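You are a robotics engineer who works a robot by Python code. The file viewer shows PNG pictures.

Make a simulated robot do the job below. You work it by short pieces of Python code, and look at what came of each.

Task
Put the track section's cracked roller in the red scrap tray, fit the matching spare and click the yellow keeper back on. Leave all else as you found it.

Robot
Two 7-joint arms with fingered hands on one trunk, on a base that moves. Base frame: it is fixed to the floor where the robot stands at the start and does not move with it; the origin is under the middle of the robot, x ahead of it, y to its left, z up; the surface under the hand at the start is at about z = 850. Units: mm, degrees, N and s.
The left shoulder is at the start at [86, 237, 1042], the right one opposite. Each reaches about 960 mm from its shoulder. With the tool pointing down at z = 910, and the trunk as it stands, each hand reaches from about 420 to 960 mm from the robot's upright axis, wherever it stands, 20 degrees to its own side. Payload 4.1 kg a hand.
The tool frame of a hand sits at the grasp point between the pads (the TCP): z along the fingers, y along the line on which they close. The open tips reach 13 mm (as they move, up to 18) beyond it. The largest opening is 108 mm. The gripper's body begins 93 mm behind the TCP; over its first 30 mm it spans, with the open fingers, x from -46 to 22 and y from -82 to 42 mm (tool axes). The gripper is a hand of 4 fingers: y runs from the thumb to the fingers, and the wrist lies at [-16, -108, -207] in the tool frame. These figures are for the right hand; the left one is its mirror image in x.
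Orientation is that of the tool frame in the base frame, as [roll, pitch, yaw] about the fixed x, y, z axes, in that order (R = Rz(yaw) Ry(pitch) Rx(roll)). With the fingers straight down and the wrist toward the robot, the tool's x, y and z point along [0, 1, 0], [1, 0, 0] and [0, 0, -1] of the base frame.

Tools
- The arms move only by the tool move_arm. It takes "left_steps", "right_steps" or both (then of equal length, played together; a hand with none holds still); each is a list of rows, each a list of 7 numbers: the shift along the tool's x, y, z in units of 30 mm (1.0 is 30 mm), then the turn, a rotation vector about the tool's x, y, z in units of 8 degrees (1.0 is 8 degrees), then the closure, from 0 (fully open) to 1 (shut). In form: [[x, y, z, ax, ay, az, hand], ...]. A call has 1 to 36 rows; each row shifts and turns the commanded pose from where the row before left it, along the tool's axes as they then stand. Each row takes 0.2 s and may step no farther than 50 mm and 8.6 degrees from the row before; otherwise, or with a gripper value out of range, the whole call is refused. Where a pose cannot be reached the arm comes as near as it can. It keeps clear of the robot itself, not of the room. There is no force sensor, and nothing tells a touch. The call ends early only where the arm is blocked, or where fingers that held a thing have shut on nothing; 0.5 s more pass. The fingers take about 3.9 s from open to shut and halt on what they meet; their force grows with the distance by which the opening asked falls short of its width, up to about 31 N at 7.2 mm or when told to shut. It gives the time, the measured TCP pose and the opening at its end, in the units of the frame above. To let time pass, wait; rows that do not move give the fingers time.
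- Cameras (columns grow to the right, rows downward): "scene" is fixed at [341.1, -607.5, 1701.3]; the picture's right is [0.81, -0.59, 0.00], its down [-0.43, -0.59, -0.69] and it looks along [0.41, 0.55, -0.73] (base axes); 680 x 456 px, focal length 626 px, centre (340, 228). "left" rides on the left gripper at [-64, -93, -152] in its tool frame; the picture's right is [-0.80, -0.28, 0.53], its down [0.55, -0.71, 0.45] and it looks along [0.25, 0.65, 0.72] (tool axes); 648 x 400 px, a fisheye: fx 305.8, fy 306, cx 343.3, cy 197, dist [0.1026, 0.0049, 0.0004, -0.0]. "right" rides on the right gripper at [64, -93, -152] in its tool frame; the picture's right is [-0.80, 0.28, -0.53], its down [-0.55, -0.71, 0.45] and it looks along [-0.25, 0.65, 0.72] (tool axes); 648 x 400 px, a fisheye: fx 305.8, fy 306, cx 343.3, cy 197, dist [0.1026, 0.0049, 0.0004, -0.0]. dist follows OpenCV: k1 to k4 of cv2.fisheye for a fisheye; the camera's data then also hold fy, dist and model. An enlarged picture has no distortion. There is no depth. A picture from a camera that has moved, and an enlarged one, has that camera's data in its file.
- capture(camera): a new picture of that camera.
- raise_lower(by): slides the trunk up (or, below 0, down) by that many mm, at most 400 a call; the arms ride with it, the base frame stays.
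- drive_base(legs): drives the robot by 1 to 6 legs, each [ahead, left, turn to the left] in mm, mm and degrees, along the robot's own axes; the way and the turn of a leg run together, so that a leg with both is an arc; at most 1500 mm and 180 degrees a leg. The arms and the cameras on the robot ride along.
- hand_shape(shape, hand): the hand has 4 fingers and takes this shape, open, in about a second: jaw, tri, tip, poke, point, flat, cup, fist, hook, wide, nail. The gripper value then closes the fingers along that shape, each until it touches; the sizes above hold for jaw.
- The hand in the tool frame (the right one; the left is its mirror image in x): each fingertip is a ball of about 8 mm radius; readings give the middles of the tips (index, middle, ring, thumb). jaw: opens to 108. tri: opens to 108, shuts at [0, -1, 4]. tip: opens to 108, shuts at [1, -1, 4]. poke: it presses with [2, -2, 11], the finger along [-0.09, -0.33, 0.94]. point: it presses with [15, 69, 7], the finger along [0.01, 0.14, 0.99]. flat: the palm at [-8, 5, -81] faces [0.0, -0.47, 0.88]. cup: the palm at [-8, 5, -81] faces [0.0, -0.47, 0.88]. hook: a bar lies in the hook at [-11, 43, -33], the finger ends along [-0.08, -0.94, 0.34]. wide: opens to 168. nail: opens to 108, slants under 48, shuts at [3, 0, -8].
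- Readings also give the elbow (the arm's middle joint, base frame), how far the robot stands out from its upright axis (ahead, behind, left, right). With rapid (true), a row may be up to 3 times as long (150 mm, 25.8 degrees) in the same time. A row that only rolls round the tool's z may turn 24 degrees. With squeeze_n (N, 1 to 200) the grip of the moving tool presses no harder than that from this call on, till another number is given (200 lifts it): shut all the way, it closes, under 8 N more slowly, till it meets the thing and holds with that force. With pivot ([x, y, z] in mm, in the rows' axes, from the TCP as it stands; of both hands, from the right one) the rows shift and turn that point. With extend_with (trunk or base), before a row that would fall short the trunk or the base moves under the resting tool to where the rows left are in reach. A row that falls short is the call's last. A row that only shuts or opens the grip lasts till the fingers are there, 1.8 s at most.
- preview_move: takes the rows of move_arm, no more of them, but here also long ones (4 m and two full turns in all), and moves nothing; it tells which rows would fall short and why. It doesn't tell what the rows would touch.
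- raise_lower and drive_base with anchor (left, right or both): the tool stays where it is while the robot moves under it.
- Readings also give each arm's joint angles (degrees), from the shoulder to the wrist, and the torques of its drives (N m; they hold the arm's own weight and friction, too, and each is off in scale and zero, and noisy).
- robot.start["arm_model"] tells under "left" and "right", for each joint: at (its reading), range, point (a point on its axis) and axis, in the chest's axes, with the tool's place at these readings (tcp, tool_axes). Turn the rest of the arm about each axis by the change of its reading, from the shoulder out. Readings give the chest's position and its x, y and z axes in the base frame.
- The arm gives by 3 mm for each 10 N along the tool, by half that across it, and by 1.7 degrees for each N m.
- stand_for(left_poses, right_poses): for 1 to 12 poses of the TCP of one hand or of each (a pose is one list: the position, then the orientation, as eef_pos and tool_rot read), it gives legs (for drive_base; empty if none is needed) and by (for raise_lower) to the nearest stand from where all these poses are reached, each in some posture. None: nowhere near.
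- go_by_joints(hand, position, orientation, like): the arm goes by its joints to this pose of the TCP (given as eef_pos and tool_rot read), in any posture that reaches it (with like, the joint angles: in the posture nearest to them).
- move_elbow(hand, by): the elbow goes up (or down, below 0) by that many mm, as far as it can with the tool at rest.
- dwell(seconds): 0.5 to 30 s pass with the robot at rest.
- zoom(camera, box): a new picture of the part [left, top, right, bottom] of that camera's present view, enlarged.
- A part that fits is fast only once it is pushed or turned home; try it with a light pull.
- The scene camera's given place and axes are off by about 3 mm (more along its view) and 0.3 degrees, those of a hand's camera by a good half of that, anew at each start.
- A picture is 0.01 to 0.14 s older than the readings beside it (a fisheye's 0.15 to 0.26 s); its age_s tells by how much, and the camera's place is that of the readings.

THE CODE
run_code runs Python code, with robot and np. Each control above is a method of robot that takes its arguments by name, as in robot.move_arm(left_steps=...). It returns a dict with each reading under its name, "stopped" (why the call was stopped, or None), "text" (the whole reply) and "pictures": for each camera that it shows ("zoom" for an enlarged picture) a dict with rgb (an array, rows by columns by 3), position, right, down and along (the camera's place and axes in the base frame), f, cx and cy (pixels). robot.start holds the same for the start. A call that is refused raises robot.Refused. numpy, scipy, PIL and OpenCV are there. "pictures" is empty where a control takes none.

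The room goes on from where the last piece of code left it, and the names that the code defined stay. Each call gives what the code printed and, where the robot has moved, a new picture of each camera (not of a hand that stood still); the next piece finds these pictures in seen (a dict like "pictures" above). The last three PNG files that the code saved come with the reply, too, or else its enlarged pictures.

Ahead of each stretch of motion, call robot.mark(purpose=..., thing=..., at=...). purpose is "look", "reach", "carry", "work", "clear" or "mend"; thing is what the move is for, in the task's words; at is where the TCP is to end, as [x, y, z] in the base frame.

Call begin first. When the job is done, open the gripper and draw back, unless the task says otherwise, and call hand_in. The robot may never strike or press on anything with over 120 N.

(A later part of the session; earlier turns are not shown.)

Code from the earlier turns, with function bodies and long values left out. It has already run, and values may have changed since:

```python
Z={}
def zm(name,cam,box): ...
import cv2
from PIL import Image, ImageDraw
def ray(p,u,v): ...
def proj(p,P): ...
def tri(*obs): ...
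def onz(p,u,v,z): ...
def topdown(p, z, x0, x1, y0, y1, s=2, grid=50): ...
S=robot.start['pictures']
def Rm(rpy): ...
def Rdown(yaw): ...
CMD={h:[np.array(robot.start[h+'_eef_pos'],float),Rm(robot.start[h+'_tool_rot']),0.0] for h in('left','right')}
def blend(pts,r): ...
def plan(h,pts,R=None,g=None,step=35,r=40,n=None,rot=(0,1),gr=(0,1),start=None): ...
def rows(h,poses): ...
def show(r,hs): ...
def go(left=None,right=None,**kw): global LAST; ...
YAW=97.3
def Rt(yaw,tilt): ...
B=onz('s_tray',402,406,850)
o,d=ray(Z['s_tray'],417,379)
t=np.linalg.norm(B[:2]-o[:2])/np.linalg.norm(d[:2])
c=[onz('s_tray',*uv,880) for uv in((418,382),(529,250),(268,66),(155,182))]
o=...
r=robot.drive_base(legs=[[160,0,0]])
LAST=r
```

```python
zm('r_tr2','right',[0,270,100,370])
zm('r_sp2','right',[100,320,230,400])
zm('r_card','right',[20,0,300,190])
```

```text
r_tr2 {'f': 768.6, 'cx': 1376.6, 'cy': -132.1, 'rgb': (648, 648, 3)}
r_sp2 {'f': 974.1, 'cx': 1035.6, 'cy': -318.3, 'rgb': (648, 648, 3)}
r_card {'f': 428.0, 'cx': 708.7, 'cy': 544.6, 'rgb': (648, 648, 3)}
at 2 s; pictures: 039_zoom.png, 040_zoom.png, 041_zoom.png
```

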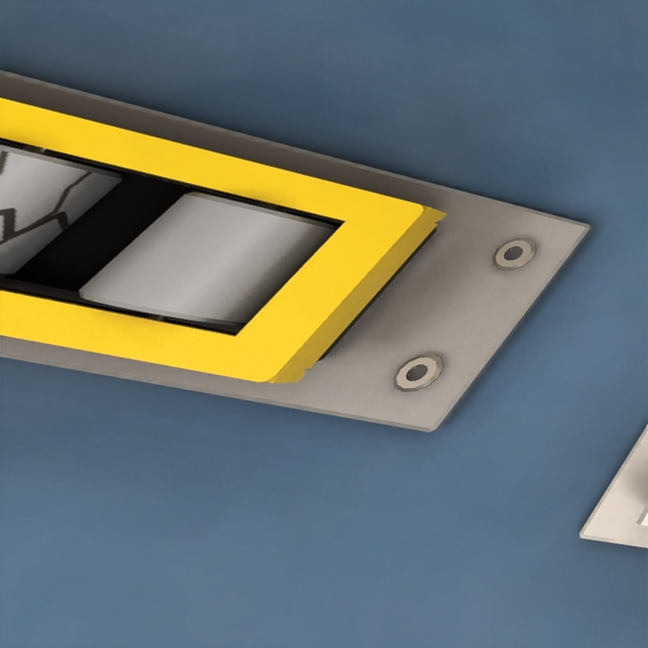

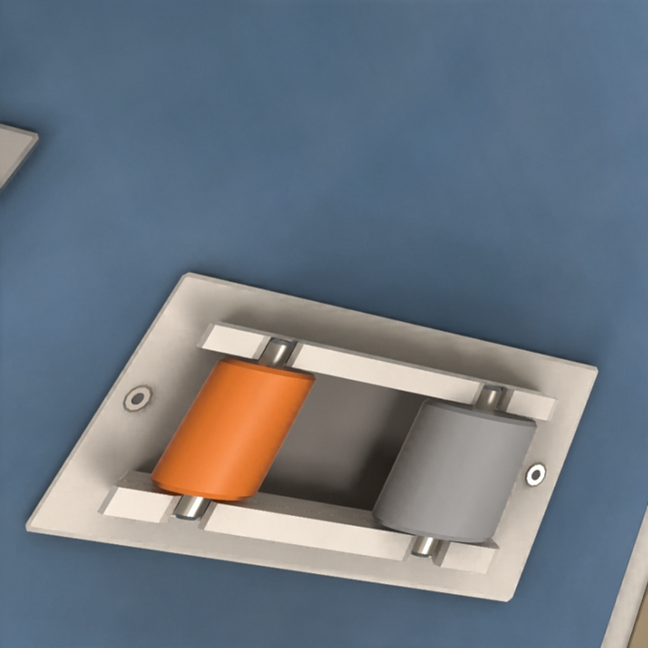

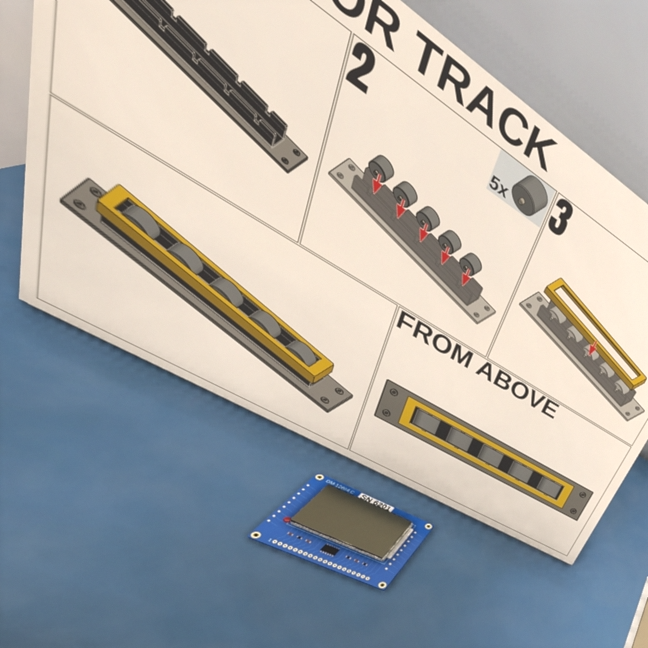

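```python
print('LEFT')
print('inner L near',tri(('l_tr2',258,324),('l_tr3',326,321)))
print('inner L far',tri(('l_tr2',173,251),('l_tr3',212,213)))
print('screw L near',tri(('l_tr2',189,501),('l_tr3',216,438)))
print('screw L far',tri(('l_tr2',101,411),('l_tr3',107,316)))
print('RIGHT')
print('inner R near',tri(('r_tr',404,369),('r_tr2',236,336)))
print('inner R far',tri(('r_tr',466,298),('r_tr2',345,221)))
print('screw R near',tri(('r_tr',507,457),('r_tr2',417,372)))
print('screw R far',tri(('r_tr',567,377),('r_tr2',514,253)))
print('holder screw R',tri(('r_sp',546,390),('r_sp2',536,475)))
print('holder screw L',tri(('r_sp',156,239),('r_sp2',137,398)))
print('pin near grey',tri(('r_sp',460,398),('r_sp2',424,547)))
print('wall far R corner',tri(('r_sp',579,287),('r_sp2',556,399)))
for z in (886,890,894):
    print('scene inner',z,[onz('s_tr2',*uv,z) for uv in((154,71),(197,43),(441,319),(488,287))])
for z in (853,857,861):
    print('scene screws',z,[onz('s_tr2',*uv,z) for uv in((123,89),(484,404),(538,366))],onz('s_sp2',463,340,z))
```

```text
LEFT
inner L near (array([653.8, 237.9, 889.3]), array([0.3, 0.3]))
inner L far (array([682.6, 241.7, 889.4]), array([0.2, 0.2]))
screw L near (array([647.7, 268.6, 855.8]), array([0.2, 0.2]))
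screw L far (array([681.2, 272.9, 856.7]), array([0.3, 0.3]))
RIGHT
inner R near (array([680. ,   2.9, 886.4]), array([0.1, 0.1]))
inner R far (array([708.8,   6.6, 886.5]), array([0.1, 0.1]))
screw R near (array([681.3, -28.4, 853.4]), array([0., 0.]))
screw R far (array([715.2, -24.3, 853.3]), array([0.1, 0.1]))
holder screw R (array([ 700.2, -205. ,  850.6]), array([0.2, 0.2]))
holder screw L (array([686.9, -98.6, 850.7]), array([0.1, 0.1]))
pin near grey (array([ 680.6, -181.5,  872.8]), array([0., 0.]))
wall far R corner (array([ 718.3, -194.3,  878.5]), array([0.3, 0.3]))
scene inner 886 [array([657.5, 247.6, 886. ]), array([686.1, 253.5, 886. ]), array([685.3,  14.9, 886. ]), array([714.4,  18.6, 886. ])]
scene inner 890 [array([655.9, 243.4, 890. ]), array([684.5, 249.3, 890. ]), array([683.6,  11.9, 890. ]), array([712.5,  15.6, 890. ])]
scene inner 894 [array([654.4, 239.2, 894. ]), array([682.8, 245.1, 894. ]), array([681.9,   8.8, 894. ]), array([710.7,  12.5, 894. ])]
scene screws 853 [array([650. , 279.4, 853. ]), array([686.7, -16.7, 853. ]), array([720.6, -12.6, 853. ])] [ 704.8 -195.4  853. ]
scene screws 857 [array([648.6, 275.2, 857. ]), array([685. , -19.5, 857. ]), array([718.8, -15.4, 857. ])] [ 703.1 -197.3  857. ]
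scene screws 861 [array([647.1, 271. , 861. ]), array([683.4, -22.3, 861. ]), array([717. , -18.2, 861. ])] [ 701.4 -199.3  861. ]
at 2 s; pictures: none, as the robot has not moved
```

```python
YAW=97.2
pl=plan('left',[[683,135,1010],[683,123.5,935]],Rdown(YAW),0.35,r=90)
pv=robot.preview_move(left_steps=rows('left',pl))['text'];print(pv)
if pv.startswith('every'):
    robot.mark(purpose='reach',thing='yellow keeper',at=[683,123.5,935])
    r=go(left=pl)
```

```text
every row is in reach
left fingertips at the last pose, as now bent (base frame): [[743.0, 123.0, 933.0], [741.0, 142.0, 933.0], [739.0, 160.0, 937.0], [620.0, 124.0, 934.0]]
t 4.9 stopped None chest [166.0, -0.1, 1034.6]
left cmd [683.  123.5 935. ] [-180.     0.    97.2] meas [681.3, 125.9, 936.9] [179.8, -0.1, 97.1] gap 70.5
  tips [[-8.9, 41.4, 5.1], [10.2, 42.3, 2.8], [27.2, 43.9, 0.1], [4.9, -43.1, 3.2]]
  q [81.6, 59.2, -62.2, 144.2, 64.8, -102.6, 104.9] tau [14.31, 5.26, 7.27, -1.04, -2.17, -0.08, -0.02] elbow [550.8, 466.1, 1096.3]
at 5 s; pictures: scene, left
```

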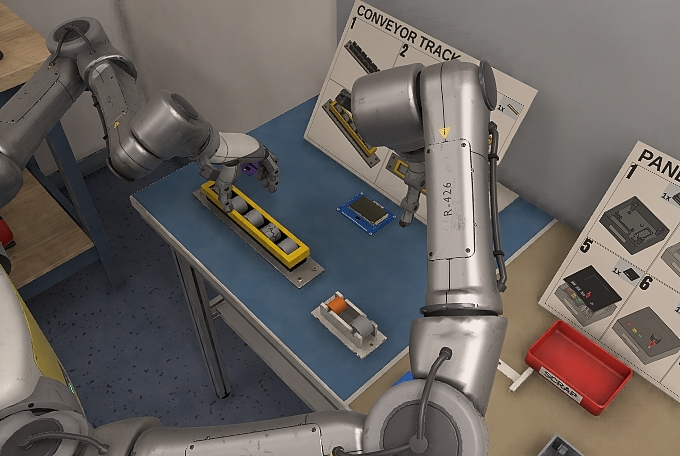

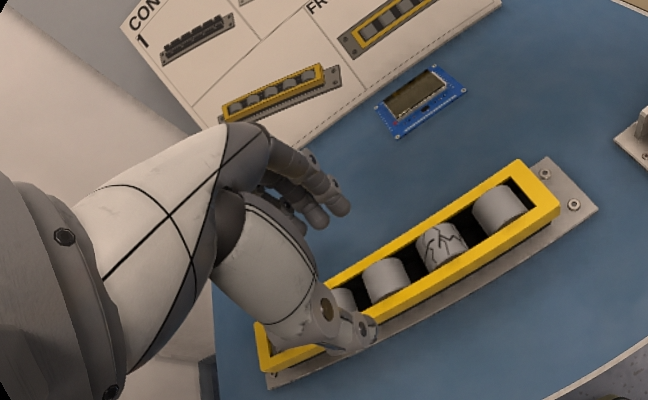

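```python
zm('l4a','left',[460,140,610,270])
zm('l4b','left',[240,290,340,390])
zm('l4c','left',[350,200,490,330])
pl=plan('left',[[683,123.5,883]])
print(robot.preview_move(left_steps=rows('left',pl))['text'])
```

```text
l4a {'f': 948.6, 'cx': -374.8, 'cy': 292.5, 'rgb': (648, 648, 3)}
l4b {'f': 1599.1, 'cx': 639.3, 'cy': -496.7, 'rgb': (648, 648, 3)}
l4c {'f': 1272.3, 'cx': -28.0, 'cy': 11.2, 'rgb': (648, 648, 3)}
every row is in reach
left fingertips at the last pose, as now bent (base frame): [[724.0, 121.0, 879.0], [723.0, 140.0, 881.0], [721.0, 157.0, 885.0], [638.0, 124.0, 881.0]]
at 5 s; pictures: scene, 045_zoom.png, 046_zoom.png, 047_zoom.png
```

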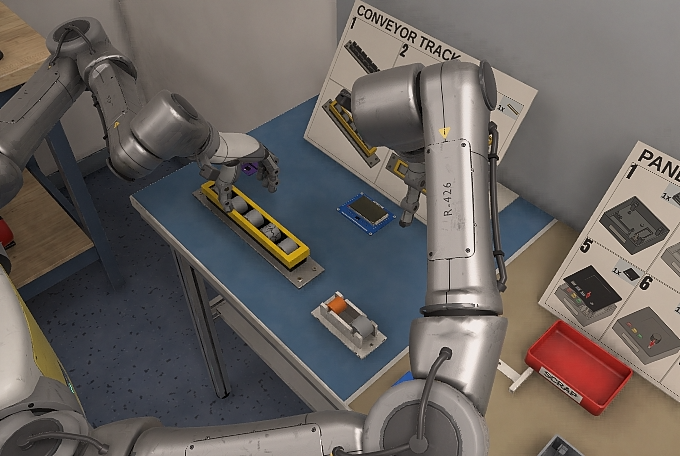

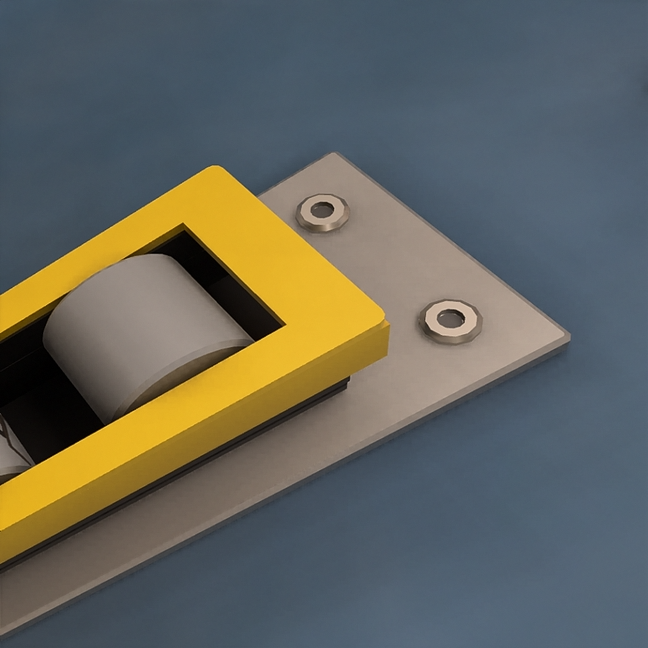

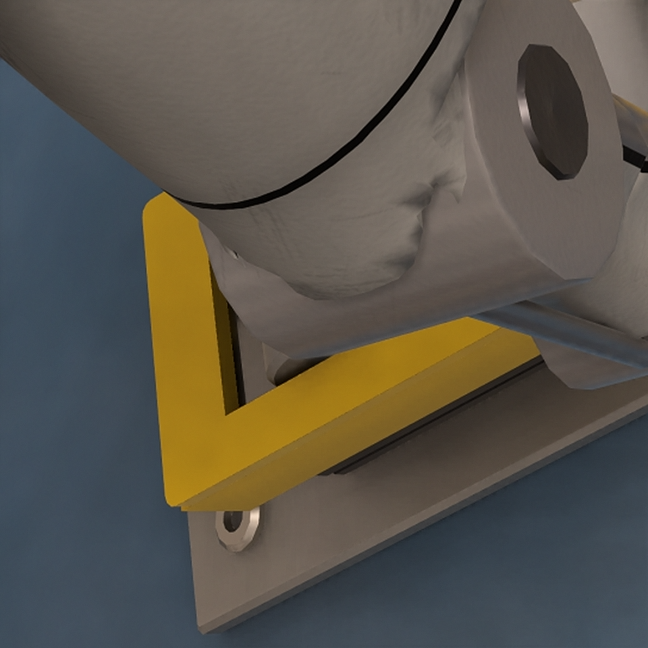

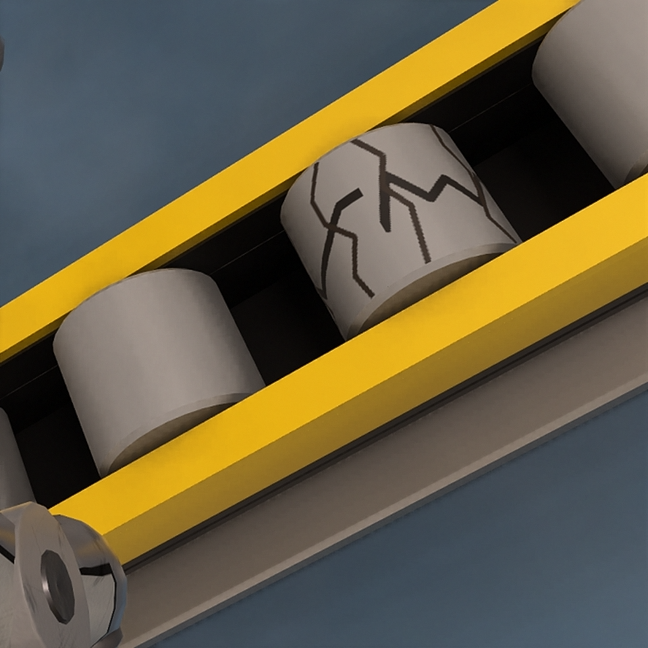

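```python
print('inner R near',tri(('l_tr1',384,259),('l4a',287,324)))
print('inner R far',tri(('l_tr1',285,240),('l4a',184,223)))
print('screw R near',tri(('l_tr1',463,282),('l4a',451,318)))
print('inner L near',tri(('l_tr2',258,324),('l_tr3',326,321),('l4b',225,415)))
for z in(887,888,889,890):
    a,b,c=onz('l4a',287,324,z),onz('l4a',184,223,z),onz('l4b',225,415,z)
    print(z,a,b,c,np.linalg.norm(a-c),np.linalg.norm(a-b),np.degrees(np.arctan2(*(c-a)[1::-1])),(b+c)/2)
```

```text
inner R near (array([679.6,   8.3, 890.9]), array([1.8, 1.8]))
inner R far (array([708.7,  11.6, 890.3]), array([1.8, 1.8]))
screw R near (array([680.8, -22.4, 858.9]), array([1.9, 1.9]))
inner L near (array([651.6, 238.2, 891.1]), array([0.7, 1.9, 2.5]))
887 [679.5   6.7 887. ] [708.7  10.4 887. ] [650.1 241.4 887. ] 236.54056492494396 29.416742880117216 97.1317219817428 [679.4 125.9 887. ]
888 [679.1   6.9 888. ] [708.1  10.5 888. ] [649.9 240.5 888. ] 235.354897932839 29.269290534853468 97.13172198174279 [679.  125.5 888. ]
889 [678.7   7.1 889. ] [707.6  10.7 889. ] [649.6 239.5 889. ] 234.16923094073408 29.121838189589717 97.13172198174281 [678.6 125.1 889. ]
890 [678.3   7.4 890. ] [707.   10.9 890. ] [649.3 238.5 890. ] 232.98356394862904 28.974385844325965 97.1317219817428 [678.2 124.7 890. ]
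at 5 s; pictures: none, as the robot has not moved
```

```python
def sync(h):
    CMD[h][0]=np.array(LAST[h+'_eef_pos'],float);CMD[h][1]=Rm(LAST[h+'_tool_rot'])
sync('left');YAW=97.15
robot.mark(purpose='reach',thing='yellow keeper',at=[680,121,882.5])
r=go(left=plan('left',[[680,121,910],[680,121,882.5]],Rdown(YAW),0.42,n=5,r=15))
zm('l5a','left',[270,150,420,350]);zm('l5b','left',[480,70,620,200])
```

```text
t 6.4 stopped None chest [166.0, -0.1, 1034.3]
left cmd [680.  121.  882.5] [180.    0.   97.2] meas [680.3, 120.9, 882.0] [-180.0, -0.1, 97.0] gap 62.1
  tips [[-7.9, 37.7, 4.3], [10.4, 39.9, 4.4], [27.1, 40.5, -0.1], [3.8, -38.8, 3.3]]
  q [69.2, 52.7, -59.6, 144.4, 53.4, -108.6, 102.5] tau [14.53, 5.55, 7.37, 0.41, -2.25, -0.03, 0.03] elbow [564.6, 456.4, 1011.0]
l5a {'f': 931.0, 'cx': 318.2, 'cy': 145.8, 'rgb': (648, 648, 3)}
l5b {'f': 912.8, 'cx': -428.0, 'cy': 565.1, 'rgb': (648, 648, 3)}
at 6 s; pictures: scene, left, 051_zoom.png, 052_zoom.png
```

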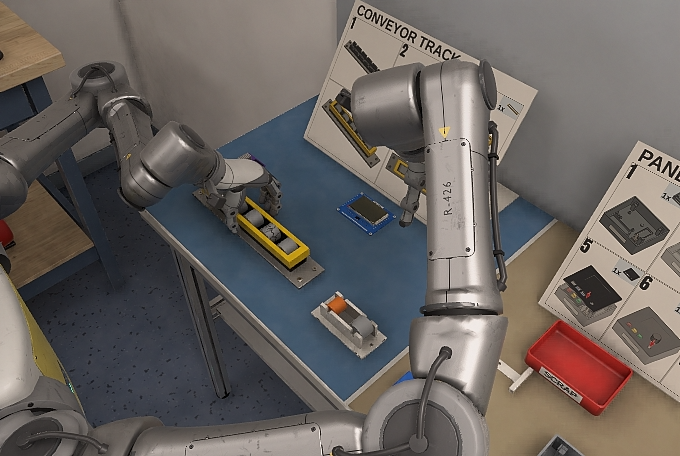

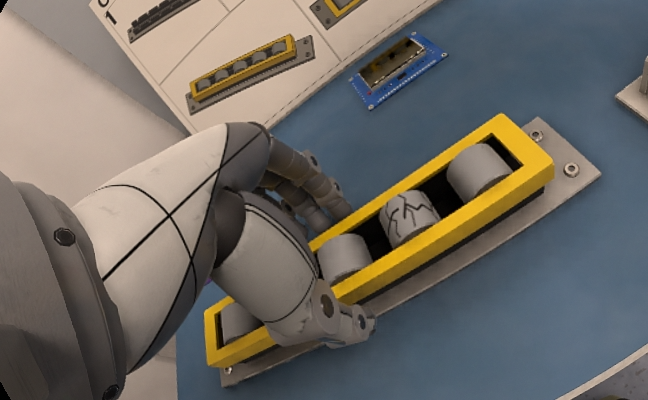

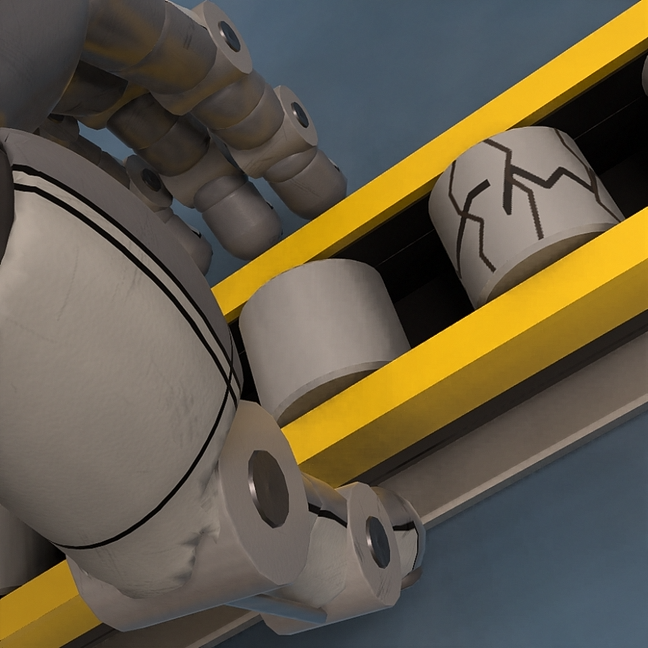

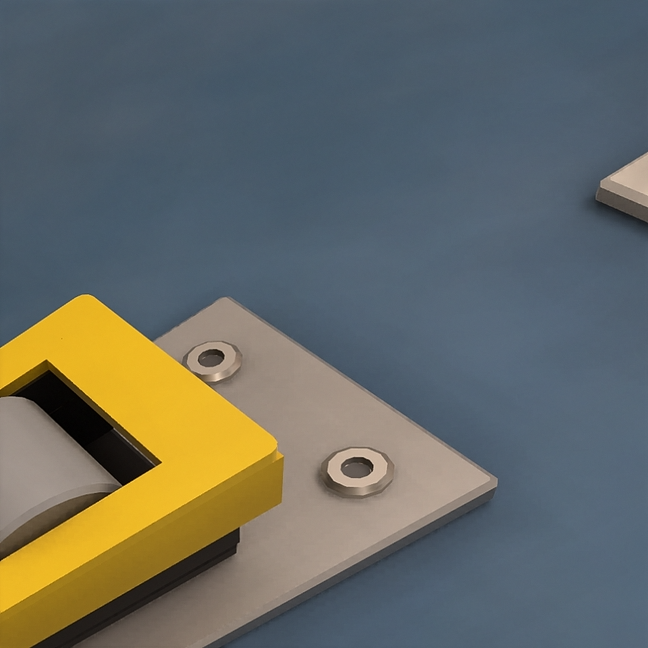

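```python
print(tri(('l4a',287,324),('l5b',162,463)),tri(('l4a',184,223),('l5b',48,360)),tri(('l4a',451,318),('l5b',357,467)),tri(('l4a',322,209),('l5b',211,357)))
a,b=onz('l5b',162,463,889),onz('l5b',48,360,889);print(a,b,np.linalg.norm(a-b))
def tipsW(h,r=None):
    r=r or LAST
    return np.array(r[h+'_eef_pos'])+Rm(r[h+'_tool_rot']).apply(np.array(r[h+'_fingertips']))
def overlay(name,h,fn):
    p=Z[name];im=np.ascontiguousarray(p['rgb']).copy()
    for T in tipsW(h):
        uv=proj(p,T)[0];rad=8*p['f']/((T-p['position'])@p['along'])
        cv2.circle(im,tuple(int(round(x)) for x in uv),int(rad),(0,255,0),1)
    Image.fromarray(im).save(fn)
overlay('l5a','left','o1.png')
zm('s5','scene',[195,160,315,270]);overlay('s5','left','o2.png')
zm('l5c','left',[190,285,290,385]);overlay('l5c','left','o3.png')
print(tipsW('left'))
```

```text
(array([678.9,   7.2, 888.5]), array([0.2, 0.2])) (array([708.5,  10.5, 887.4]), array([0.1, 0.1])) (array([680.2, -24. , 856.1]), array([0.3, 0.3])) (array([714.9, -20.1, 854.9]), array([0.2, 0.2]))
[678.7   7.5 889. ] [707.3  10.9 889. ] 28.78902227599572
s5 {'f': 2596.8, 'cx': 692.4, 'cy': 281.9, 'rgb': (456, 680, 3)}
l5c {'f': 1526.7, 'cx': 909.1, 'cy': -451.1, 'rgb': (648, 648, 3)}
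[[718.7 117.7 877.7]
 [718.6 136.1 877.6]
 [717.2 152.7 882.1]
 [641.3 119.9 878.7]]
at 6 s; pictures: o1.png, o2.png, o3.png
```

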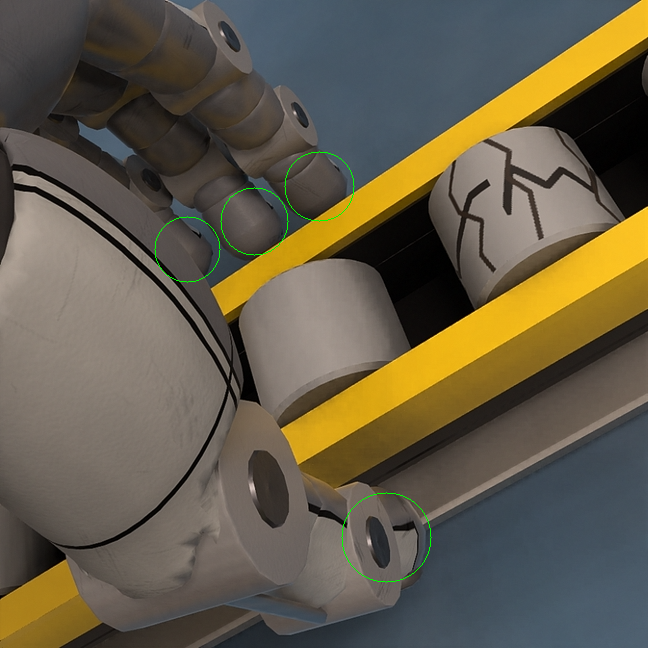

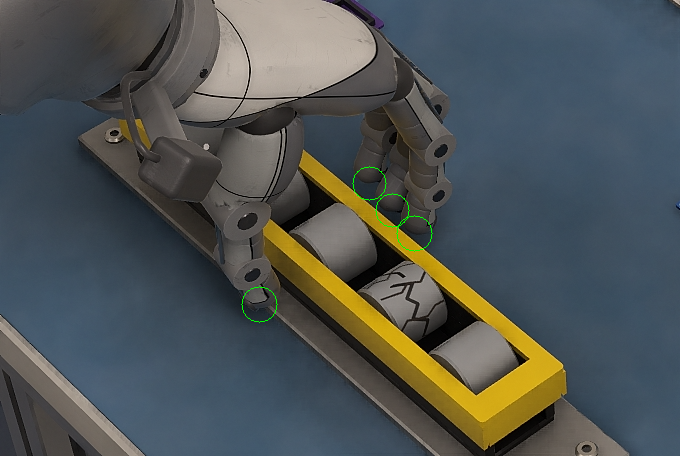

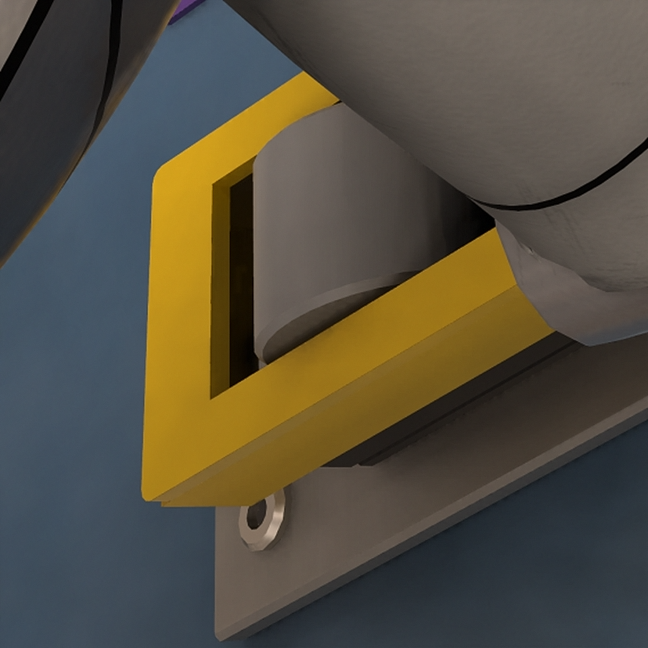

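```python
def hold(h,g,n=1): return [[CMD[h][0].copy(),CMD[h][1],g] for _ in range(n)]
robot.mark(purpose='reach',thing='yellow keeper',at=[680,121,882.5])
r=go(left=hold('left',1.0,2),squeeze_n=200)
G0=dict(r)
zm('l6a','left',[270,150,420,350]);zm('l6b','left',[480,70,620,200]);zm('l6c','left',[190,285,290,385]);
```

```text
t 8.3 stopped None chest [164.7, -0.0, 1033.6]
left cmd [680.  121.  882.5] [180.    0.   97.2] meas [680.2, 121.3, 882.3] [-180.0, 0.0, 97.1] gap 34.1
  tips [[-9.2, 25.9, 3.7], [9.4, 26.2, 3.5], [26.5, 26.8, 0.2], [2.1, -30.1, 3.8]]
  q [69.2, 52.8, -59.5, 144.5, 53.6, -108.7, 102.7] tau [14.92, 5.01, 7.46, 0.18, -2.17, 0.11, -0.05] elbow [564.0, 455.9, 1007.7]
l6a {'f': 931.0, 'cx': 318.2, 'cy': 145.8, 'rgb': (648, 648, 3)}
l6b {'f': 912.8, 'cx': -428.0, 'cy': 565.1, 'rgb': (648, 648, 3)}
l6c {'f': 1526.7, 'cx': 909.1, 'cy': -451.1, 'rgb': (648, 648, 3)}
at 8 s; pictures: scene, left, 057_zoom.png, 058_zoom.png, 059_zoom.png
```

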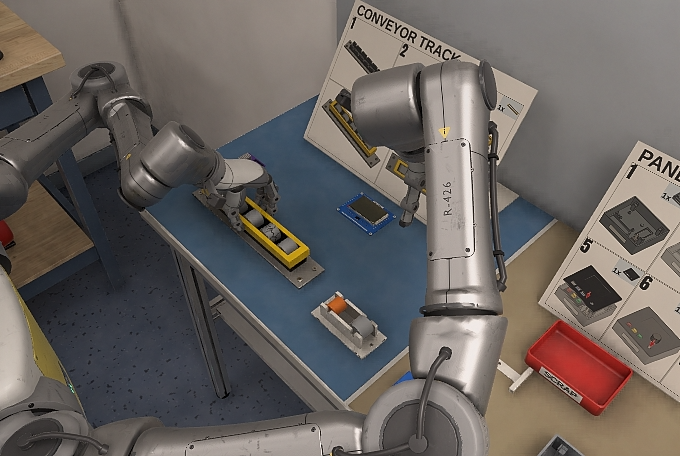

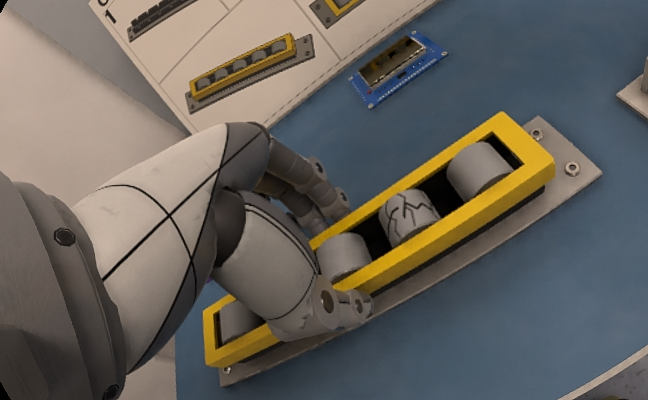

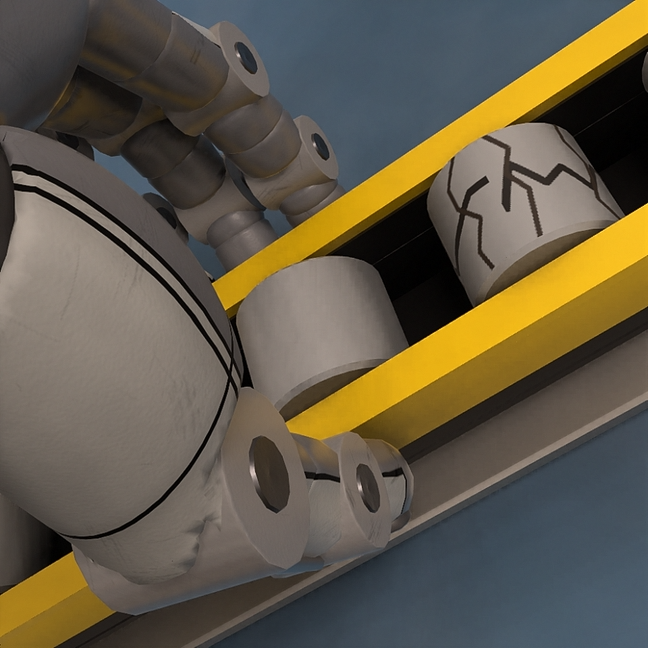

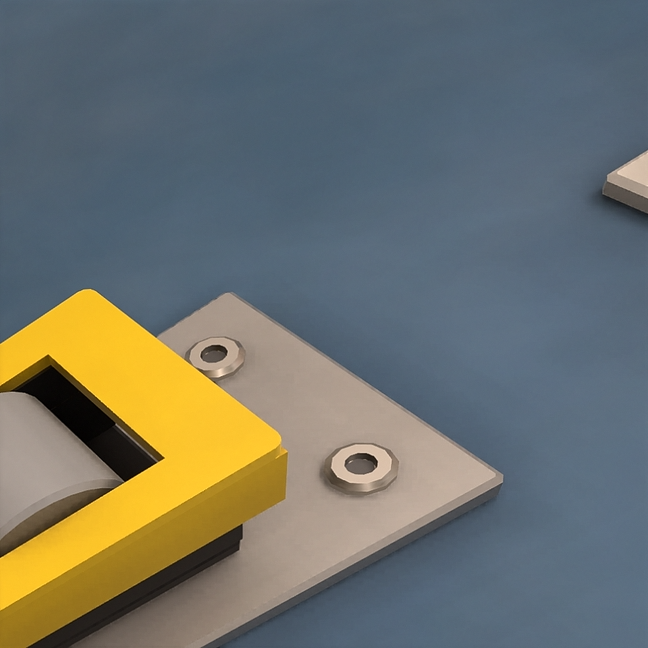

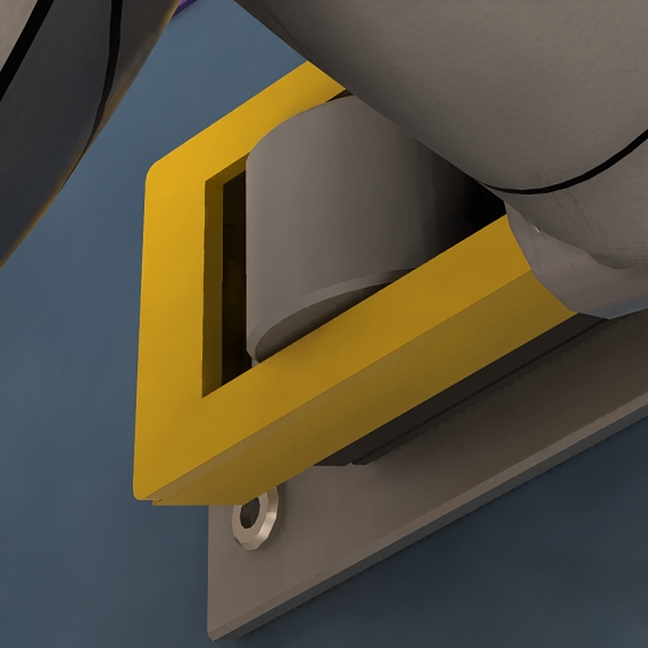

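```python
K0=[CMD['left'][0].copy(),CMD['left'][1]]
robot.mark(purpose='work',thing='yellow keeper',at=[680,121,900.5])
r=go(left=plan('left',[K0[0]+[0,0,18]],n=8))
zm('l7b','left',[480,70,620,200]);zm('l7c','left',[190,285,290,385]);zm('s7','scene',[185,150,335,293]);
```

```text
t 10.4 stopped None chest [165.5, -0.1, 1036.0]
left cmd [680.  121.  900.5] [180.    0.   97.2] meas [678.5, 120.7, 900.6] [-180.0, -0.1, 97.1] gap 34.2
  tips [[-10.3, 25.2, 4.3], [10.3, 26.4, 4.1], [26.2, 26.3, 0.5], [2.1, -30.1, 3.8]]
  q [70.9, 53.1, -57.6, 144.5, 56.8, -109.4, 102.8] tau [14.53, 5.74, 7.17, -0.01, -2.39, 0.0, -0.01] elbow [566.4, 456.1, 1025.1]
l7b {'f': 912.8, 'cx': -428.0, 'cy': 565.1, 'rgb': (648, 648, 3)}
l7c {'f': 1526.7, 'cx': 909.1, 'cy': -451.1, 'rgb': (648, 648, 3)}
s7 {'f': 1997.6, 'cx': 595.1, 'cy': 248.7, 'rgb': (456, 680, 3)}
at 10 s; pictures: scene, left, 062_zoom.png, 063_zoom.png, 064_zoom.png
```

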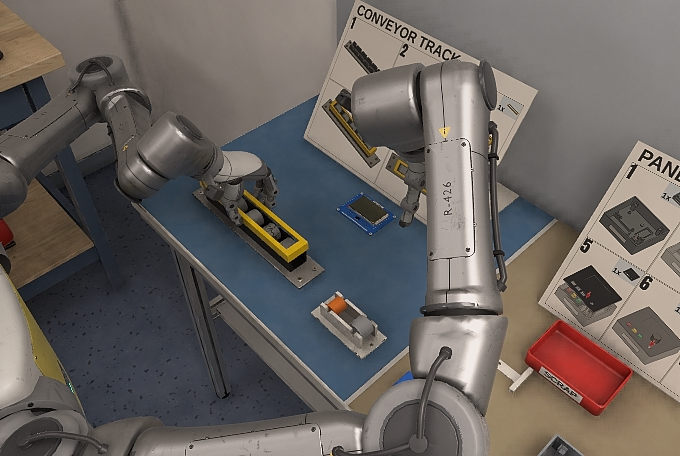

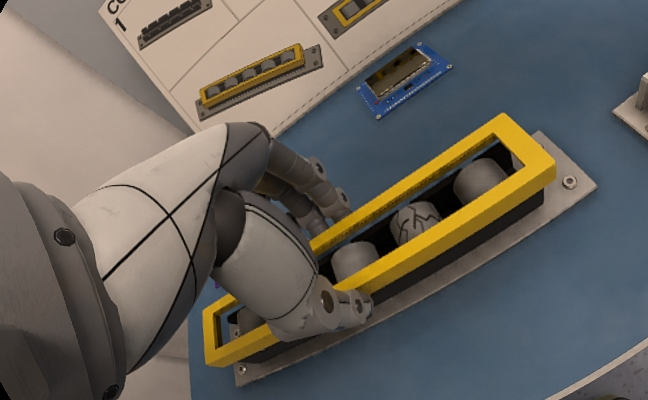

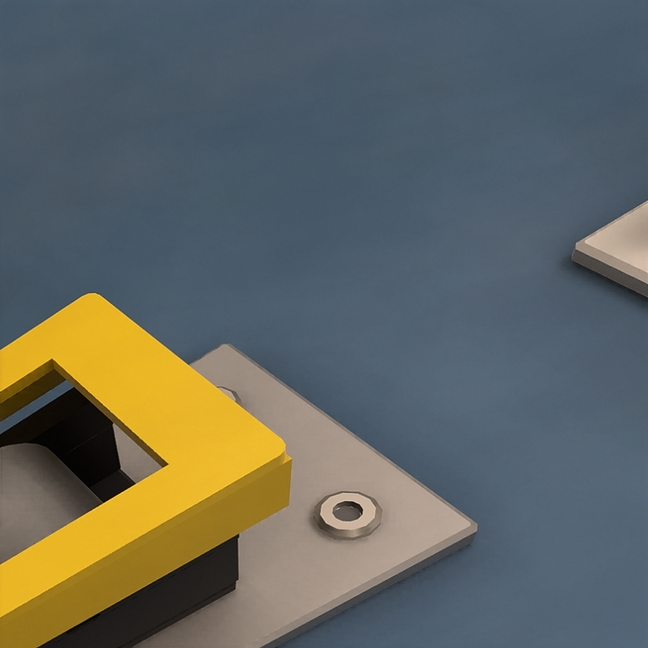

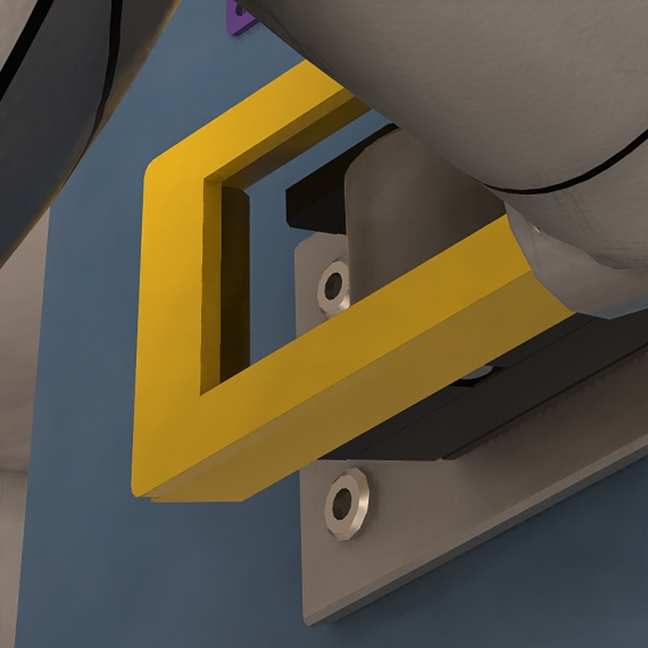

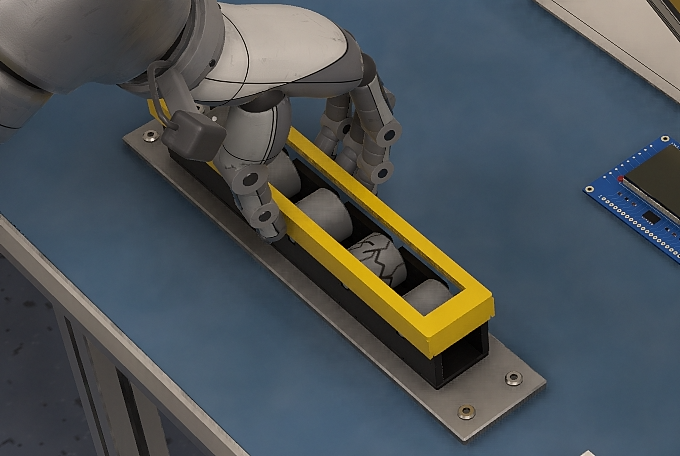

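```python
pl=plan('left',[[680,121,975],[680,355,1000]],Rdown(77),step=30,r=50,rot=(0.25,1))
pv=robot.preview_move(left_steps=rows('left',pl))['text'];print(len(pl),pv)
if pv.startswith('every'):
    robot.mark(purpose='carry',thing='yellow keeper',at=[680,355,1000])
    r=go(left=pl)
    zm('s8','scene',[185,168,335,293]);zm('s8b','scene',[235,200,325,276])
    uv=proj(r['pictures']['left'],[686,78,880])[0];print(uv)
    zm('l8','left',[int(uv[0]-50),int(uv[1]-50),int(uv[0]+50),int(uv[1]+50)])
```

```text
12 every row is in reach
left fingertips at the last pose, as now bent (base frame): [[702.0, 338.0, 996.0], [707.0, 357.0, 996.0], [711.0, 374.0, 1000.0], [652.0, 362.0, 997.0]]
t 14.0 stopped None chest [165.7, 0.6, 1033.7]
left cmd [ 680.  355. 1000.] [180.   0.  77.] meas [679.9, 355.2, 1001.4] [-179.8, -0.3, 77.2] gap 33.6
  tips [[-7.9, 25.9, 4.1], [10.3, 26.4, 4.1], [26.2, 26.3, 0.5], [2.1, -30.1, 3.8]]
  q [53.8, 101.6, -31.8, 135.3, 88.8, -66.7, 45.0] tau [8.58, 9.08, 7.95, -2.4, -2.02, 0.48, 0.01] elbow [311.1, 602.3, 1145.6]
s8 {'f': 2285.2, 'cx': 631.8, 'cy': 218.9, 'rgb': (456, 680, 3)}
s8b {'f': 3758.5, 'cx': 700.0, 'cy': 168.0, 'rgb': (456, 680, 3)}
Traceback (most recent call last):
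  File "code20", line 7, in <module>
    uv=proj(r['pictures']['left'],[686,78,880])[0];print(uv)
            ~~~~~~~~~~~~~^^^^^^^^
KeyError: 'left'
at 14 s; pictures: scene, left, 068_zoom.png, 069_zoom.png
```

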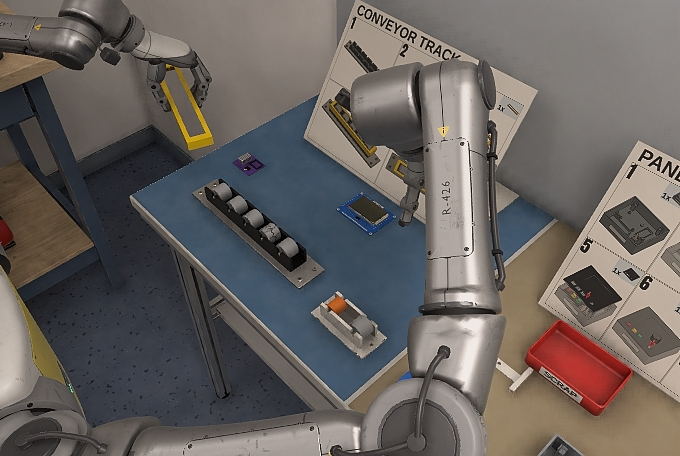

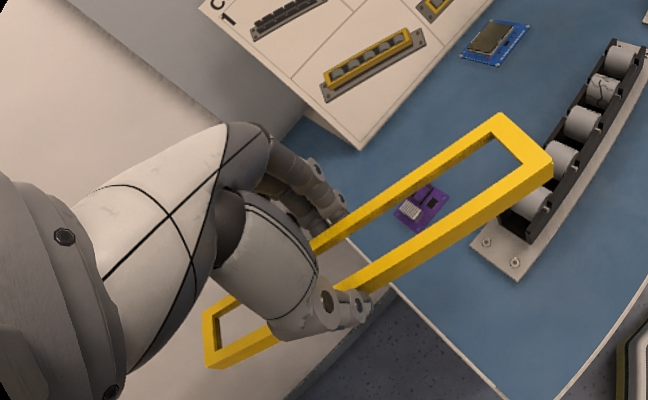

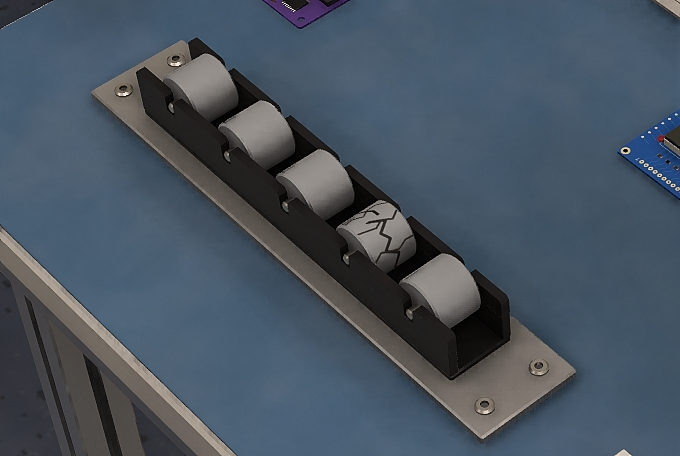

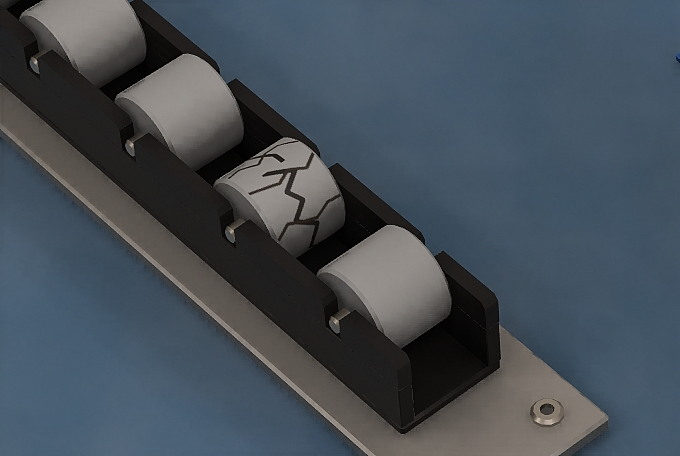

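```python
def bright(p,g=0.5): return (255*(np.asarray(p['rgb'])/255.)**g).astype(np.uint8)
zm('l8','left',[560,30,648,140]);zm('r8','right',[0,260,100,360])
for k in('l8','r8','s8b'): Image.fromarray(bright(Z[k])).resize((int(Z[k]['rgb'].shape[1]*1.5),int(Z[k]['rgb'].shape[0]*1.5)),Image.LANCZOS).save(k+'.png')
```

```text
l8 {'f': 1042.7, 'cx': -844.3, 'cy': 843.2, 'rgb': (648, 648, 3)}
r8 {'f': 788.3, 'cx': 1392.4, 'cy': -102.8, 'rgb': (648, 648, 3)}
at 14 s; pictures: l8.png, r8.png, s8b.png
```

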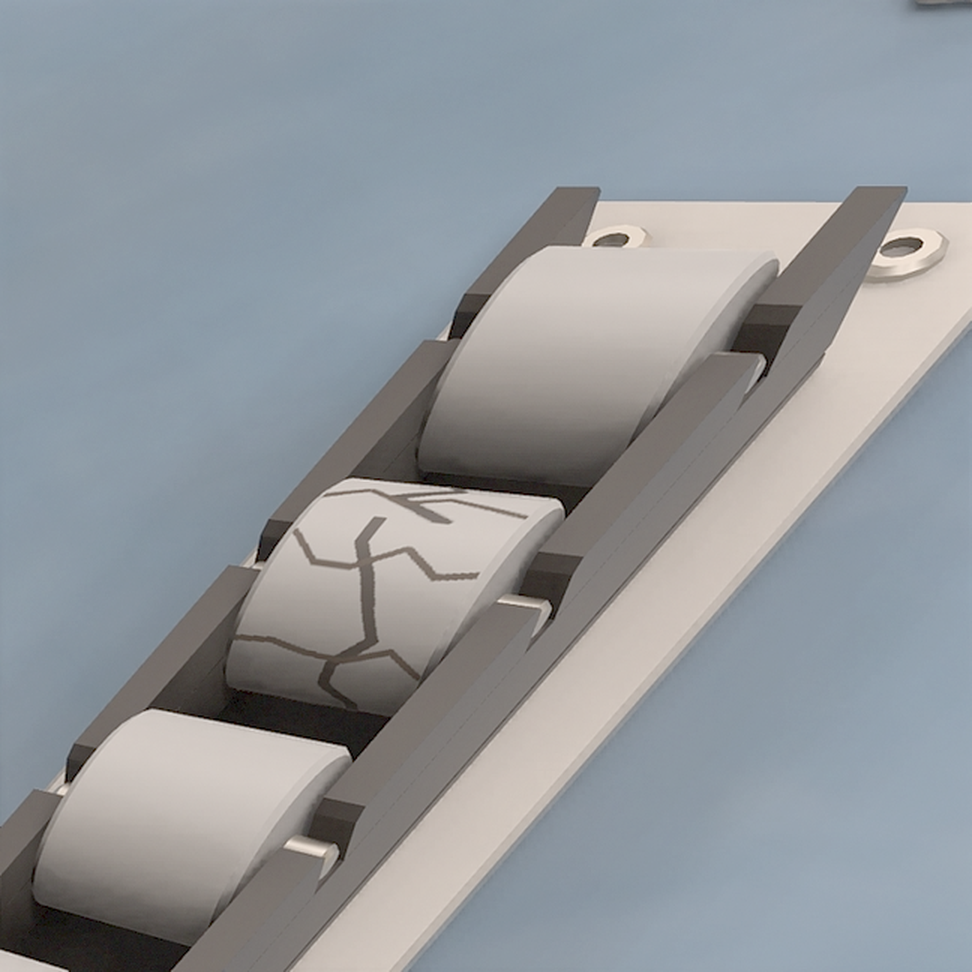

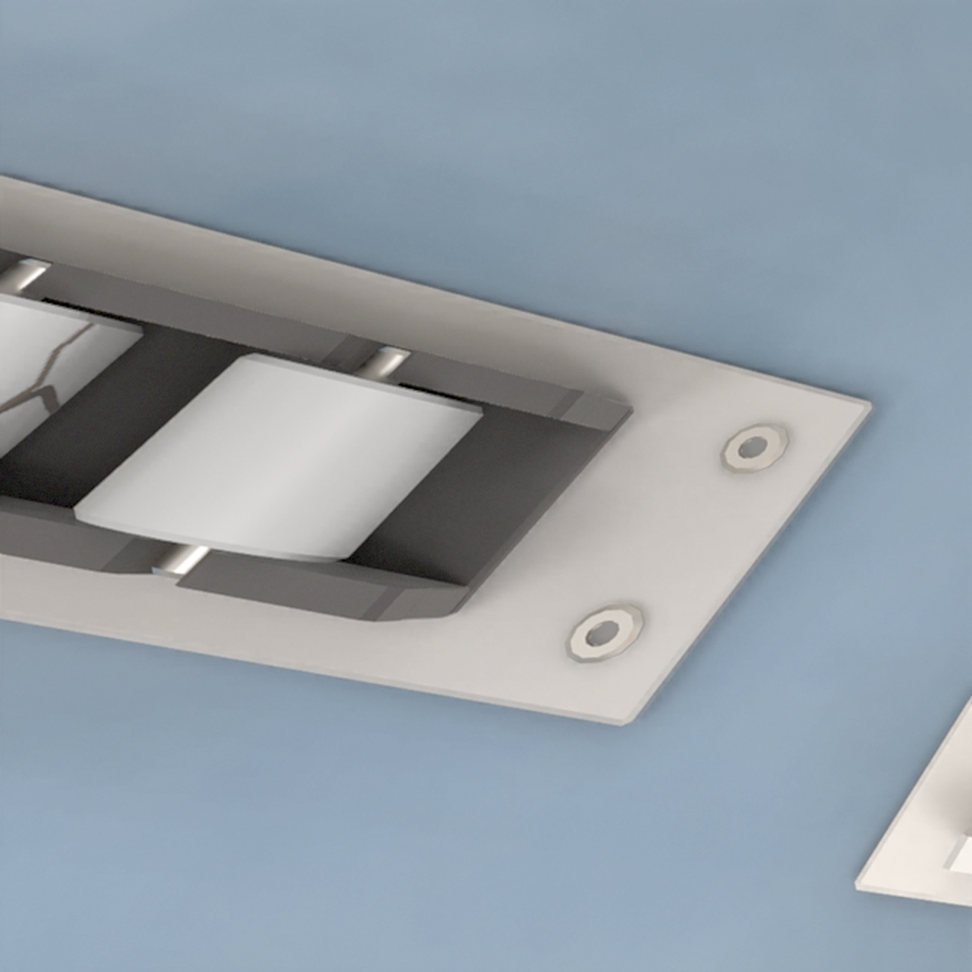

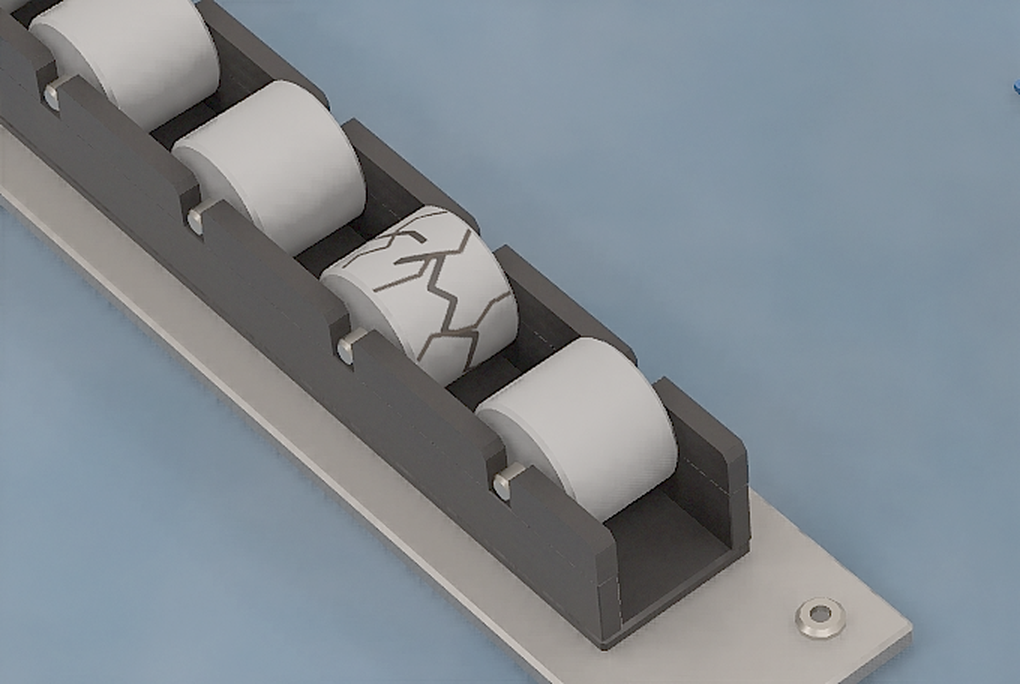

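```python
a=np.radians(7.15);U=np.array([np.cos(a),np.sin(a),0]);V=np.array([-np.sin(a),np.cos(a),0]);W=np.array([0,0,1.]);A=np.stack([U,V,W],1)
def org(name,obs,z):
    o=[onz(name,u,v,z)-A@np.array([su,sv,0]) for (u,v),(su,sv) in obs];print(name,np.array(o).tolist().__repr__()[:0],np.array(o));return np.mean(o,0)
O={}
O['s8']=org('s8',[((484,404),(-17.1,-148.2)),((538,366),(17.1,-148.2)),((123,89),(-17.1,148.2)),((176,59),(17.1,148.2))],858)
O['s8b']=org('s8',[((484,404),(-17.1,-148.2)),((538,366),(17.1,-148.2))],858)
O['r8']=org('r8',[((602/1.5,633/1.5),(-17.1,-148.2)),((753/1.5,446/1.5),(17.1,-148.2))],853.4)
O['l8']=org('l8',[((902/1.5,247/1.5),(-17.1,-148.2)),((611/1.5,242/1.5),(17.1,-148.2))],855.8)
def onpl(name,u,v,ax,val,Oo=None):
    o,d=ray(Z[name],u,v);Oo=O[name] if Oo is None else Oo;o=A.T@(o-Oo);d=A.T@d;return o+d*(val-o[ax])/d[ax]
def triL(*obs):
    return tri(*[({**Z[n],'position':A.T@(Z[n]['position']-O[n]),'right':A.T@Z[n]['right'],'down':A.T@Z[n]['down'],'along':A.T@Z[n]['along']},u,v) for n,u,v in obs])
k=1/1.5
print('slot1 near outer right corner',triL(('r8',176*k,586*k),('s8b',514*k,479*k),('l8',803*k,306*k)))
print('slot1 far outer right corner',triL(('r8',414*k,350*k),('s8b',665*k,376*k),('l8',465*k,294*k)))
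print('slot2 far outer right corner',triL(('r8',53*k,263*k),('s8b',506*k,244*k),('l8',268*k,520*k)))
print('slot2 near outer right corner',triL(('s8b',357*k,341*k),('l8',583*k,557*k)))
for uv in((502,487),(345,350),(195,221),(51,96)): print('pin',onpl('s8b',uv[0]*k,uv[1]*k,0,-18.7))
for uv in((76,515),(350,558),(243,356),(484,410)): print('roller1',onpl('r8',uv[0]*k,uv[1]*k,2,22))
for uv in((557,187),(600,187),(856,187),(907,187),(752,304),(803,306),(710,352)): print('rail',onpl('l8',uv[0]*k,uv[1]*k,2,28.5))
```

```text
s8  [[683.2 129.  858. ]
 [683.  128.8 858. ]
 [683.6 129.3 858. ]
 [684.  129.3 858. ]]
s8  [[683.2 129.  858. ]
 [683.  128.8 858. ]]
r8  [[678.  121.2 853.4]
 [678.3 121.3 853.4]]
l8  [[681.4 122.7 855.8]
 [681.4 122.7 855.8]]
slot1 near outer right corner (array([ -19. , -101.7,   29.8]), array([0.5, 0.5, 0.1]))
slot1 far outer right corner (array([  19.1, -101.6,   30. ]), array([0.5, 0.6, 0.2]))
slot2 far outer right corner (array([ 19. , -53.2,  30.2]), array([0.4, 0.6, 0.2]))
slot2 near outer right corner (array([-18.7, -53.6,  29.9]), array([0.4, 0.4]))
pin [-18.7 -97.9  23.8]
pin [-18.7 -49.6  24.5]
pin [-18.7  -1.3  24.4]
pin [-18.7  47.   24.8]
roller1 [-13.5 -80.2  22. ]
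roller1 [ -12.1 -114.4   22. ]
roller1 [ 12.3 -79.4  22. ]
roller1 [  12.7 -113.5   22. ]
rail [  19.6 -126.1   28.5]
rail [  14.4 -126.1   28.5]
rail [ -13.7 -126.    28.5]
rail [ -18.8 -126.    28.5]
rail [ -13.5 -103.2   28.5]
rail [ -18.8 -103.2   28.5]
rail [-13.5 -93.8  28.5]
at 14 s; pictures: none, as the robot has not moved
```

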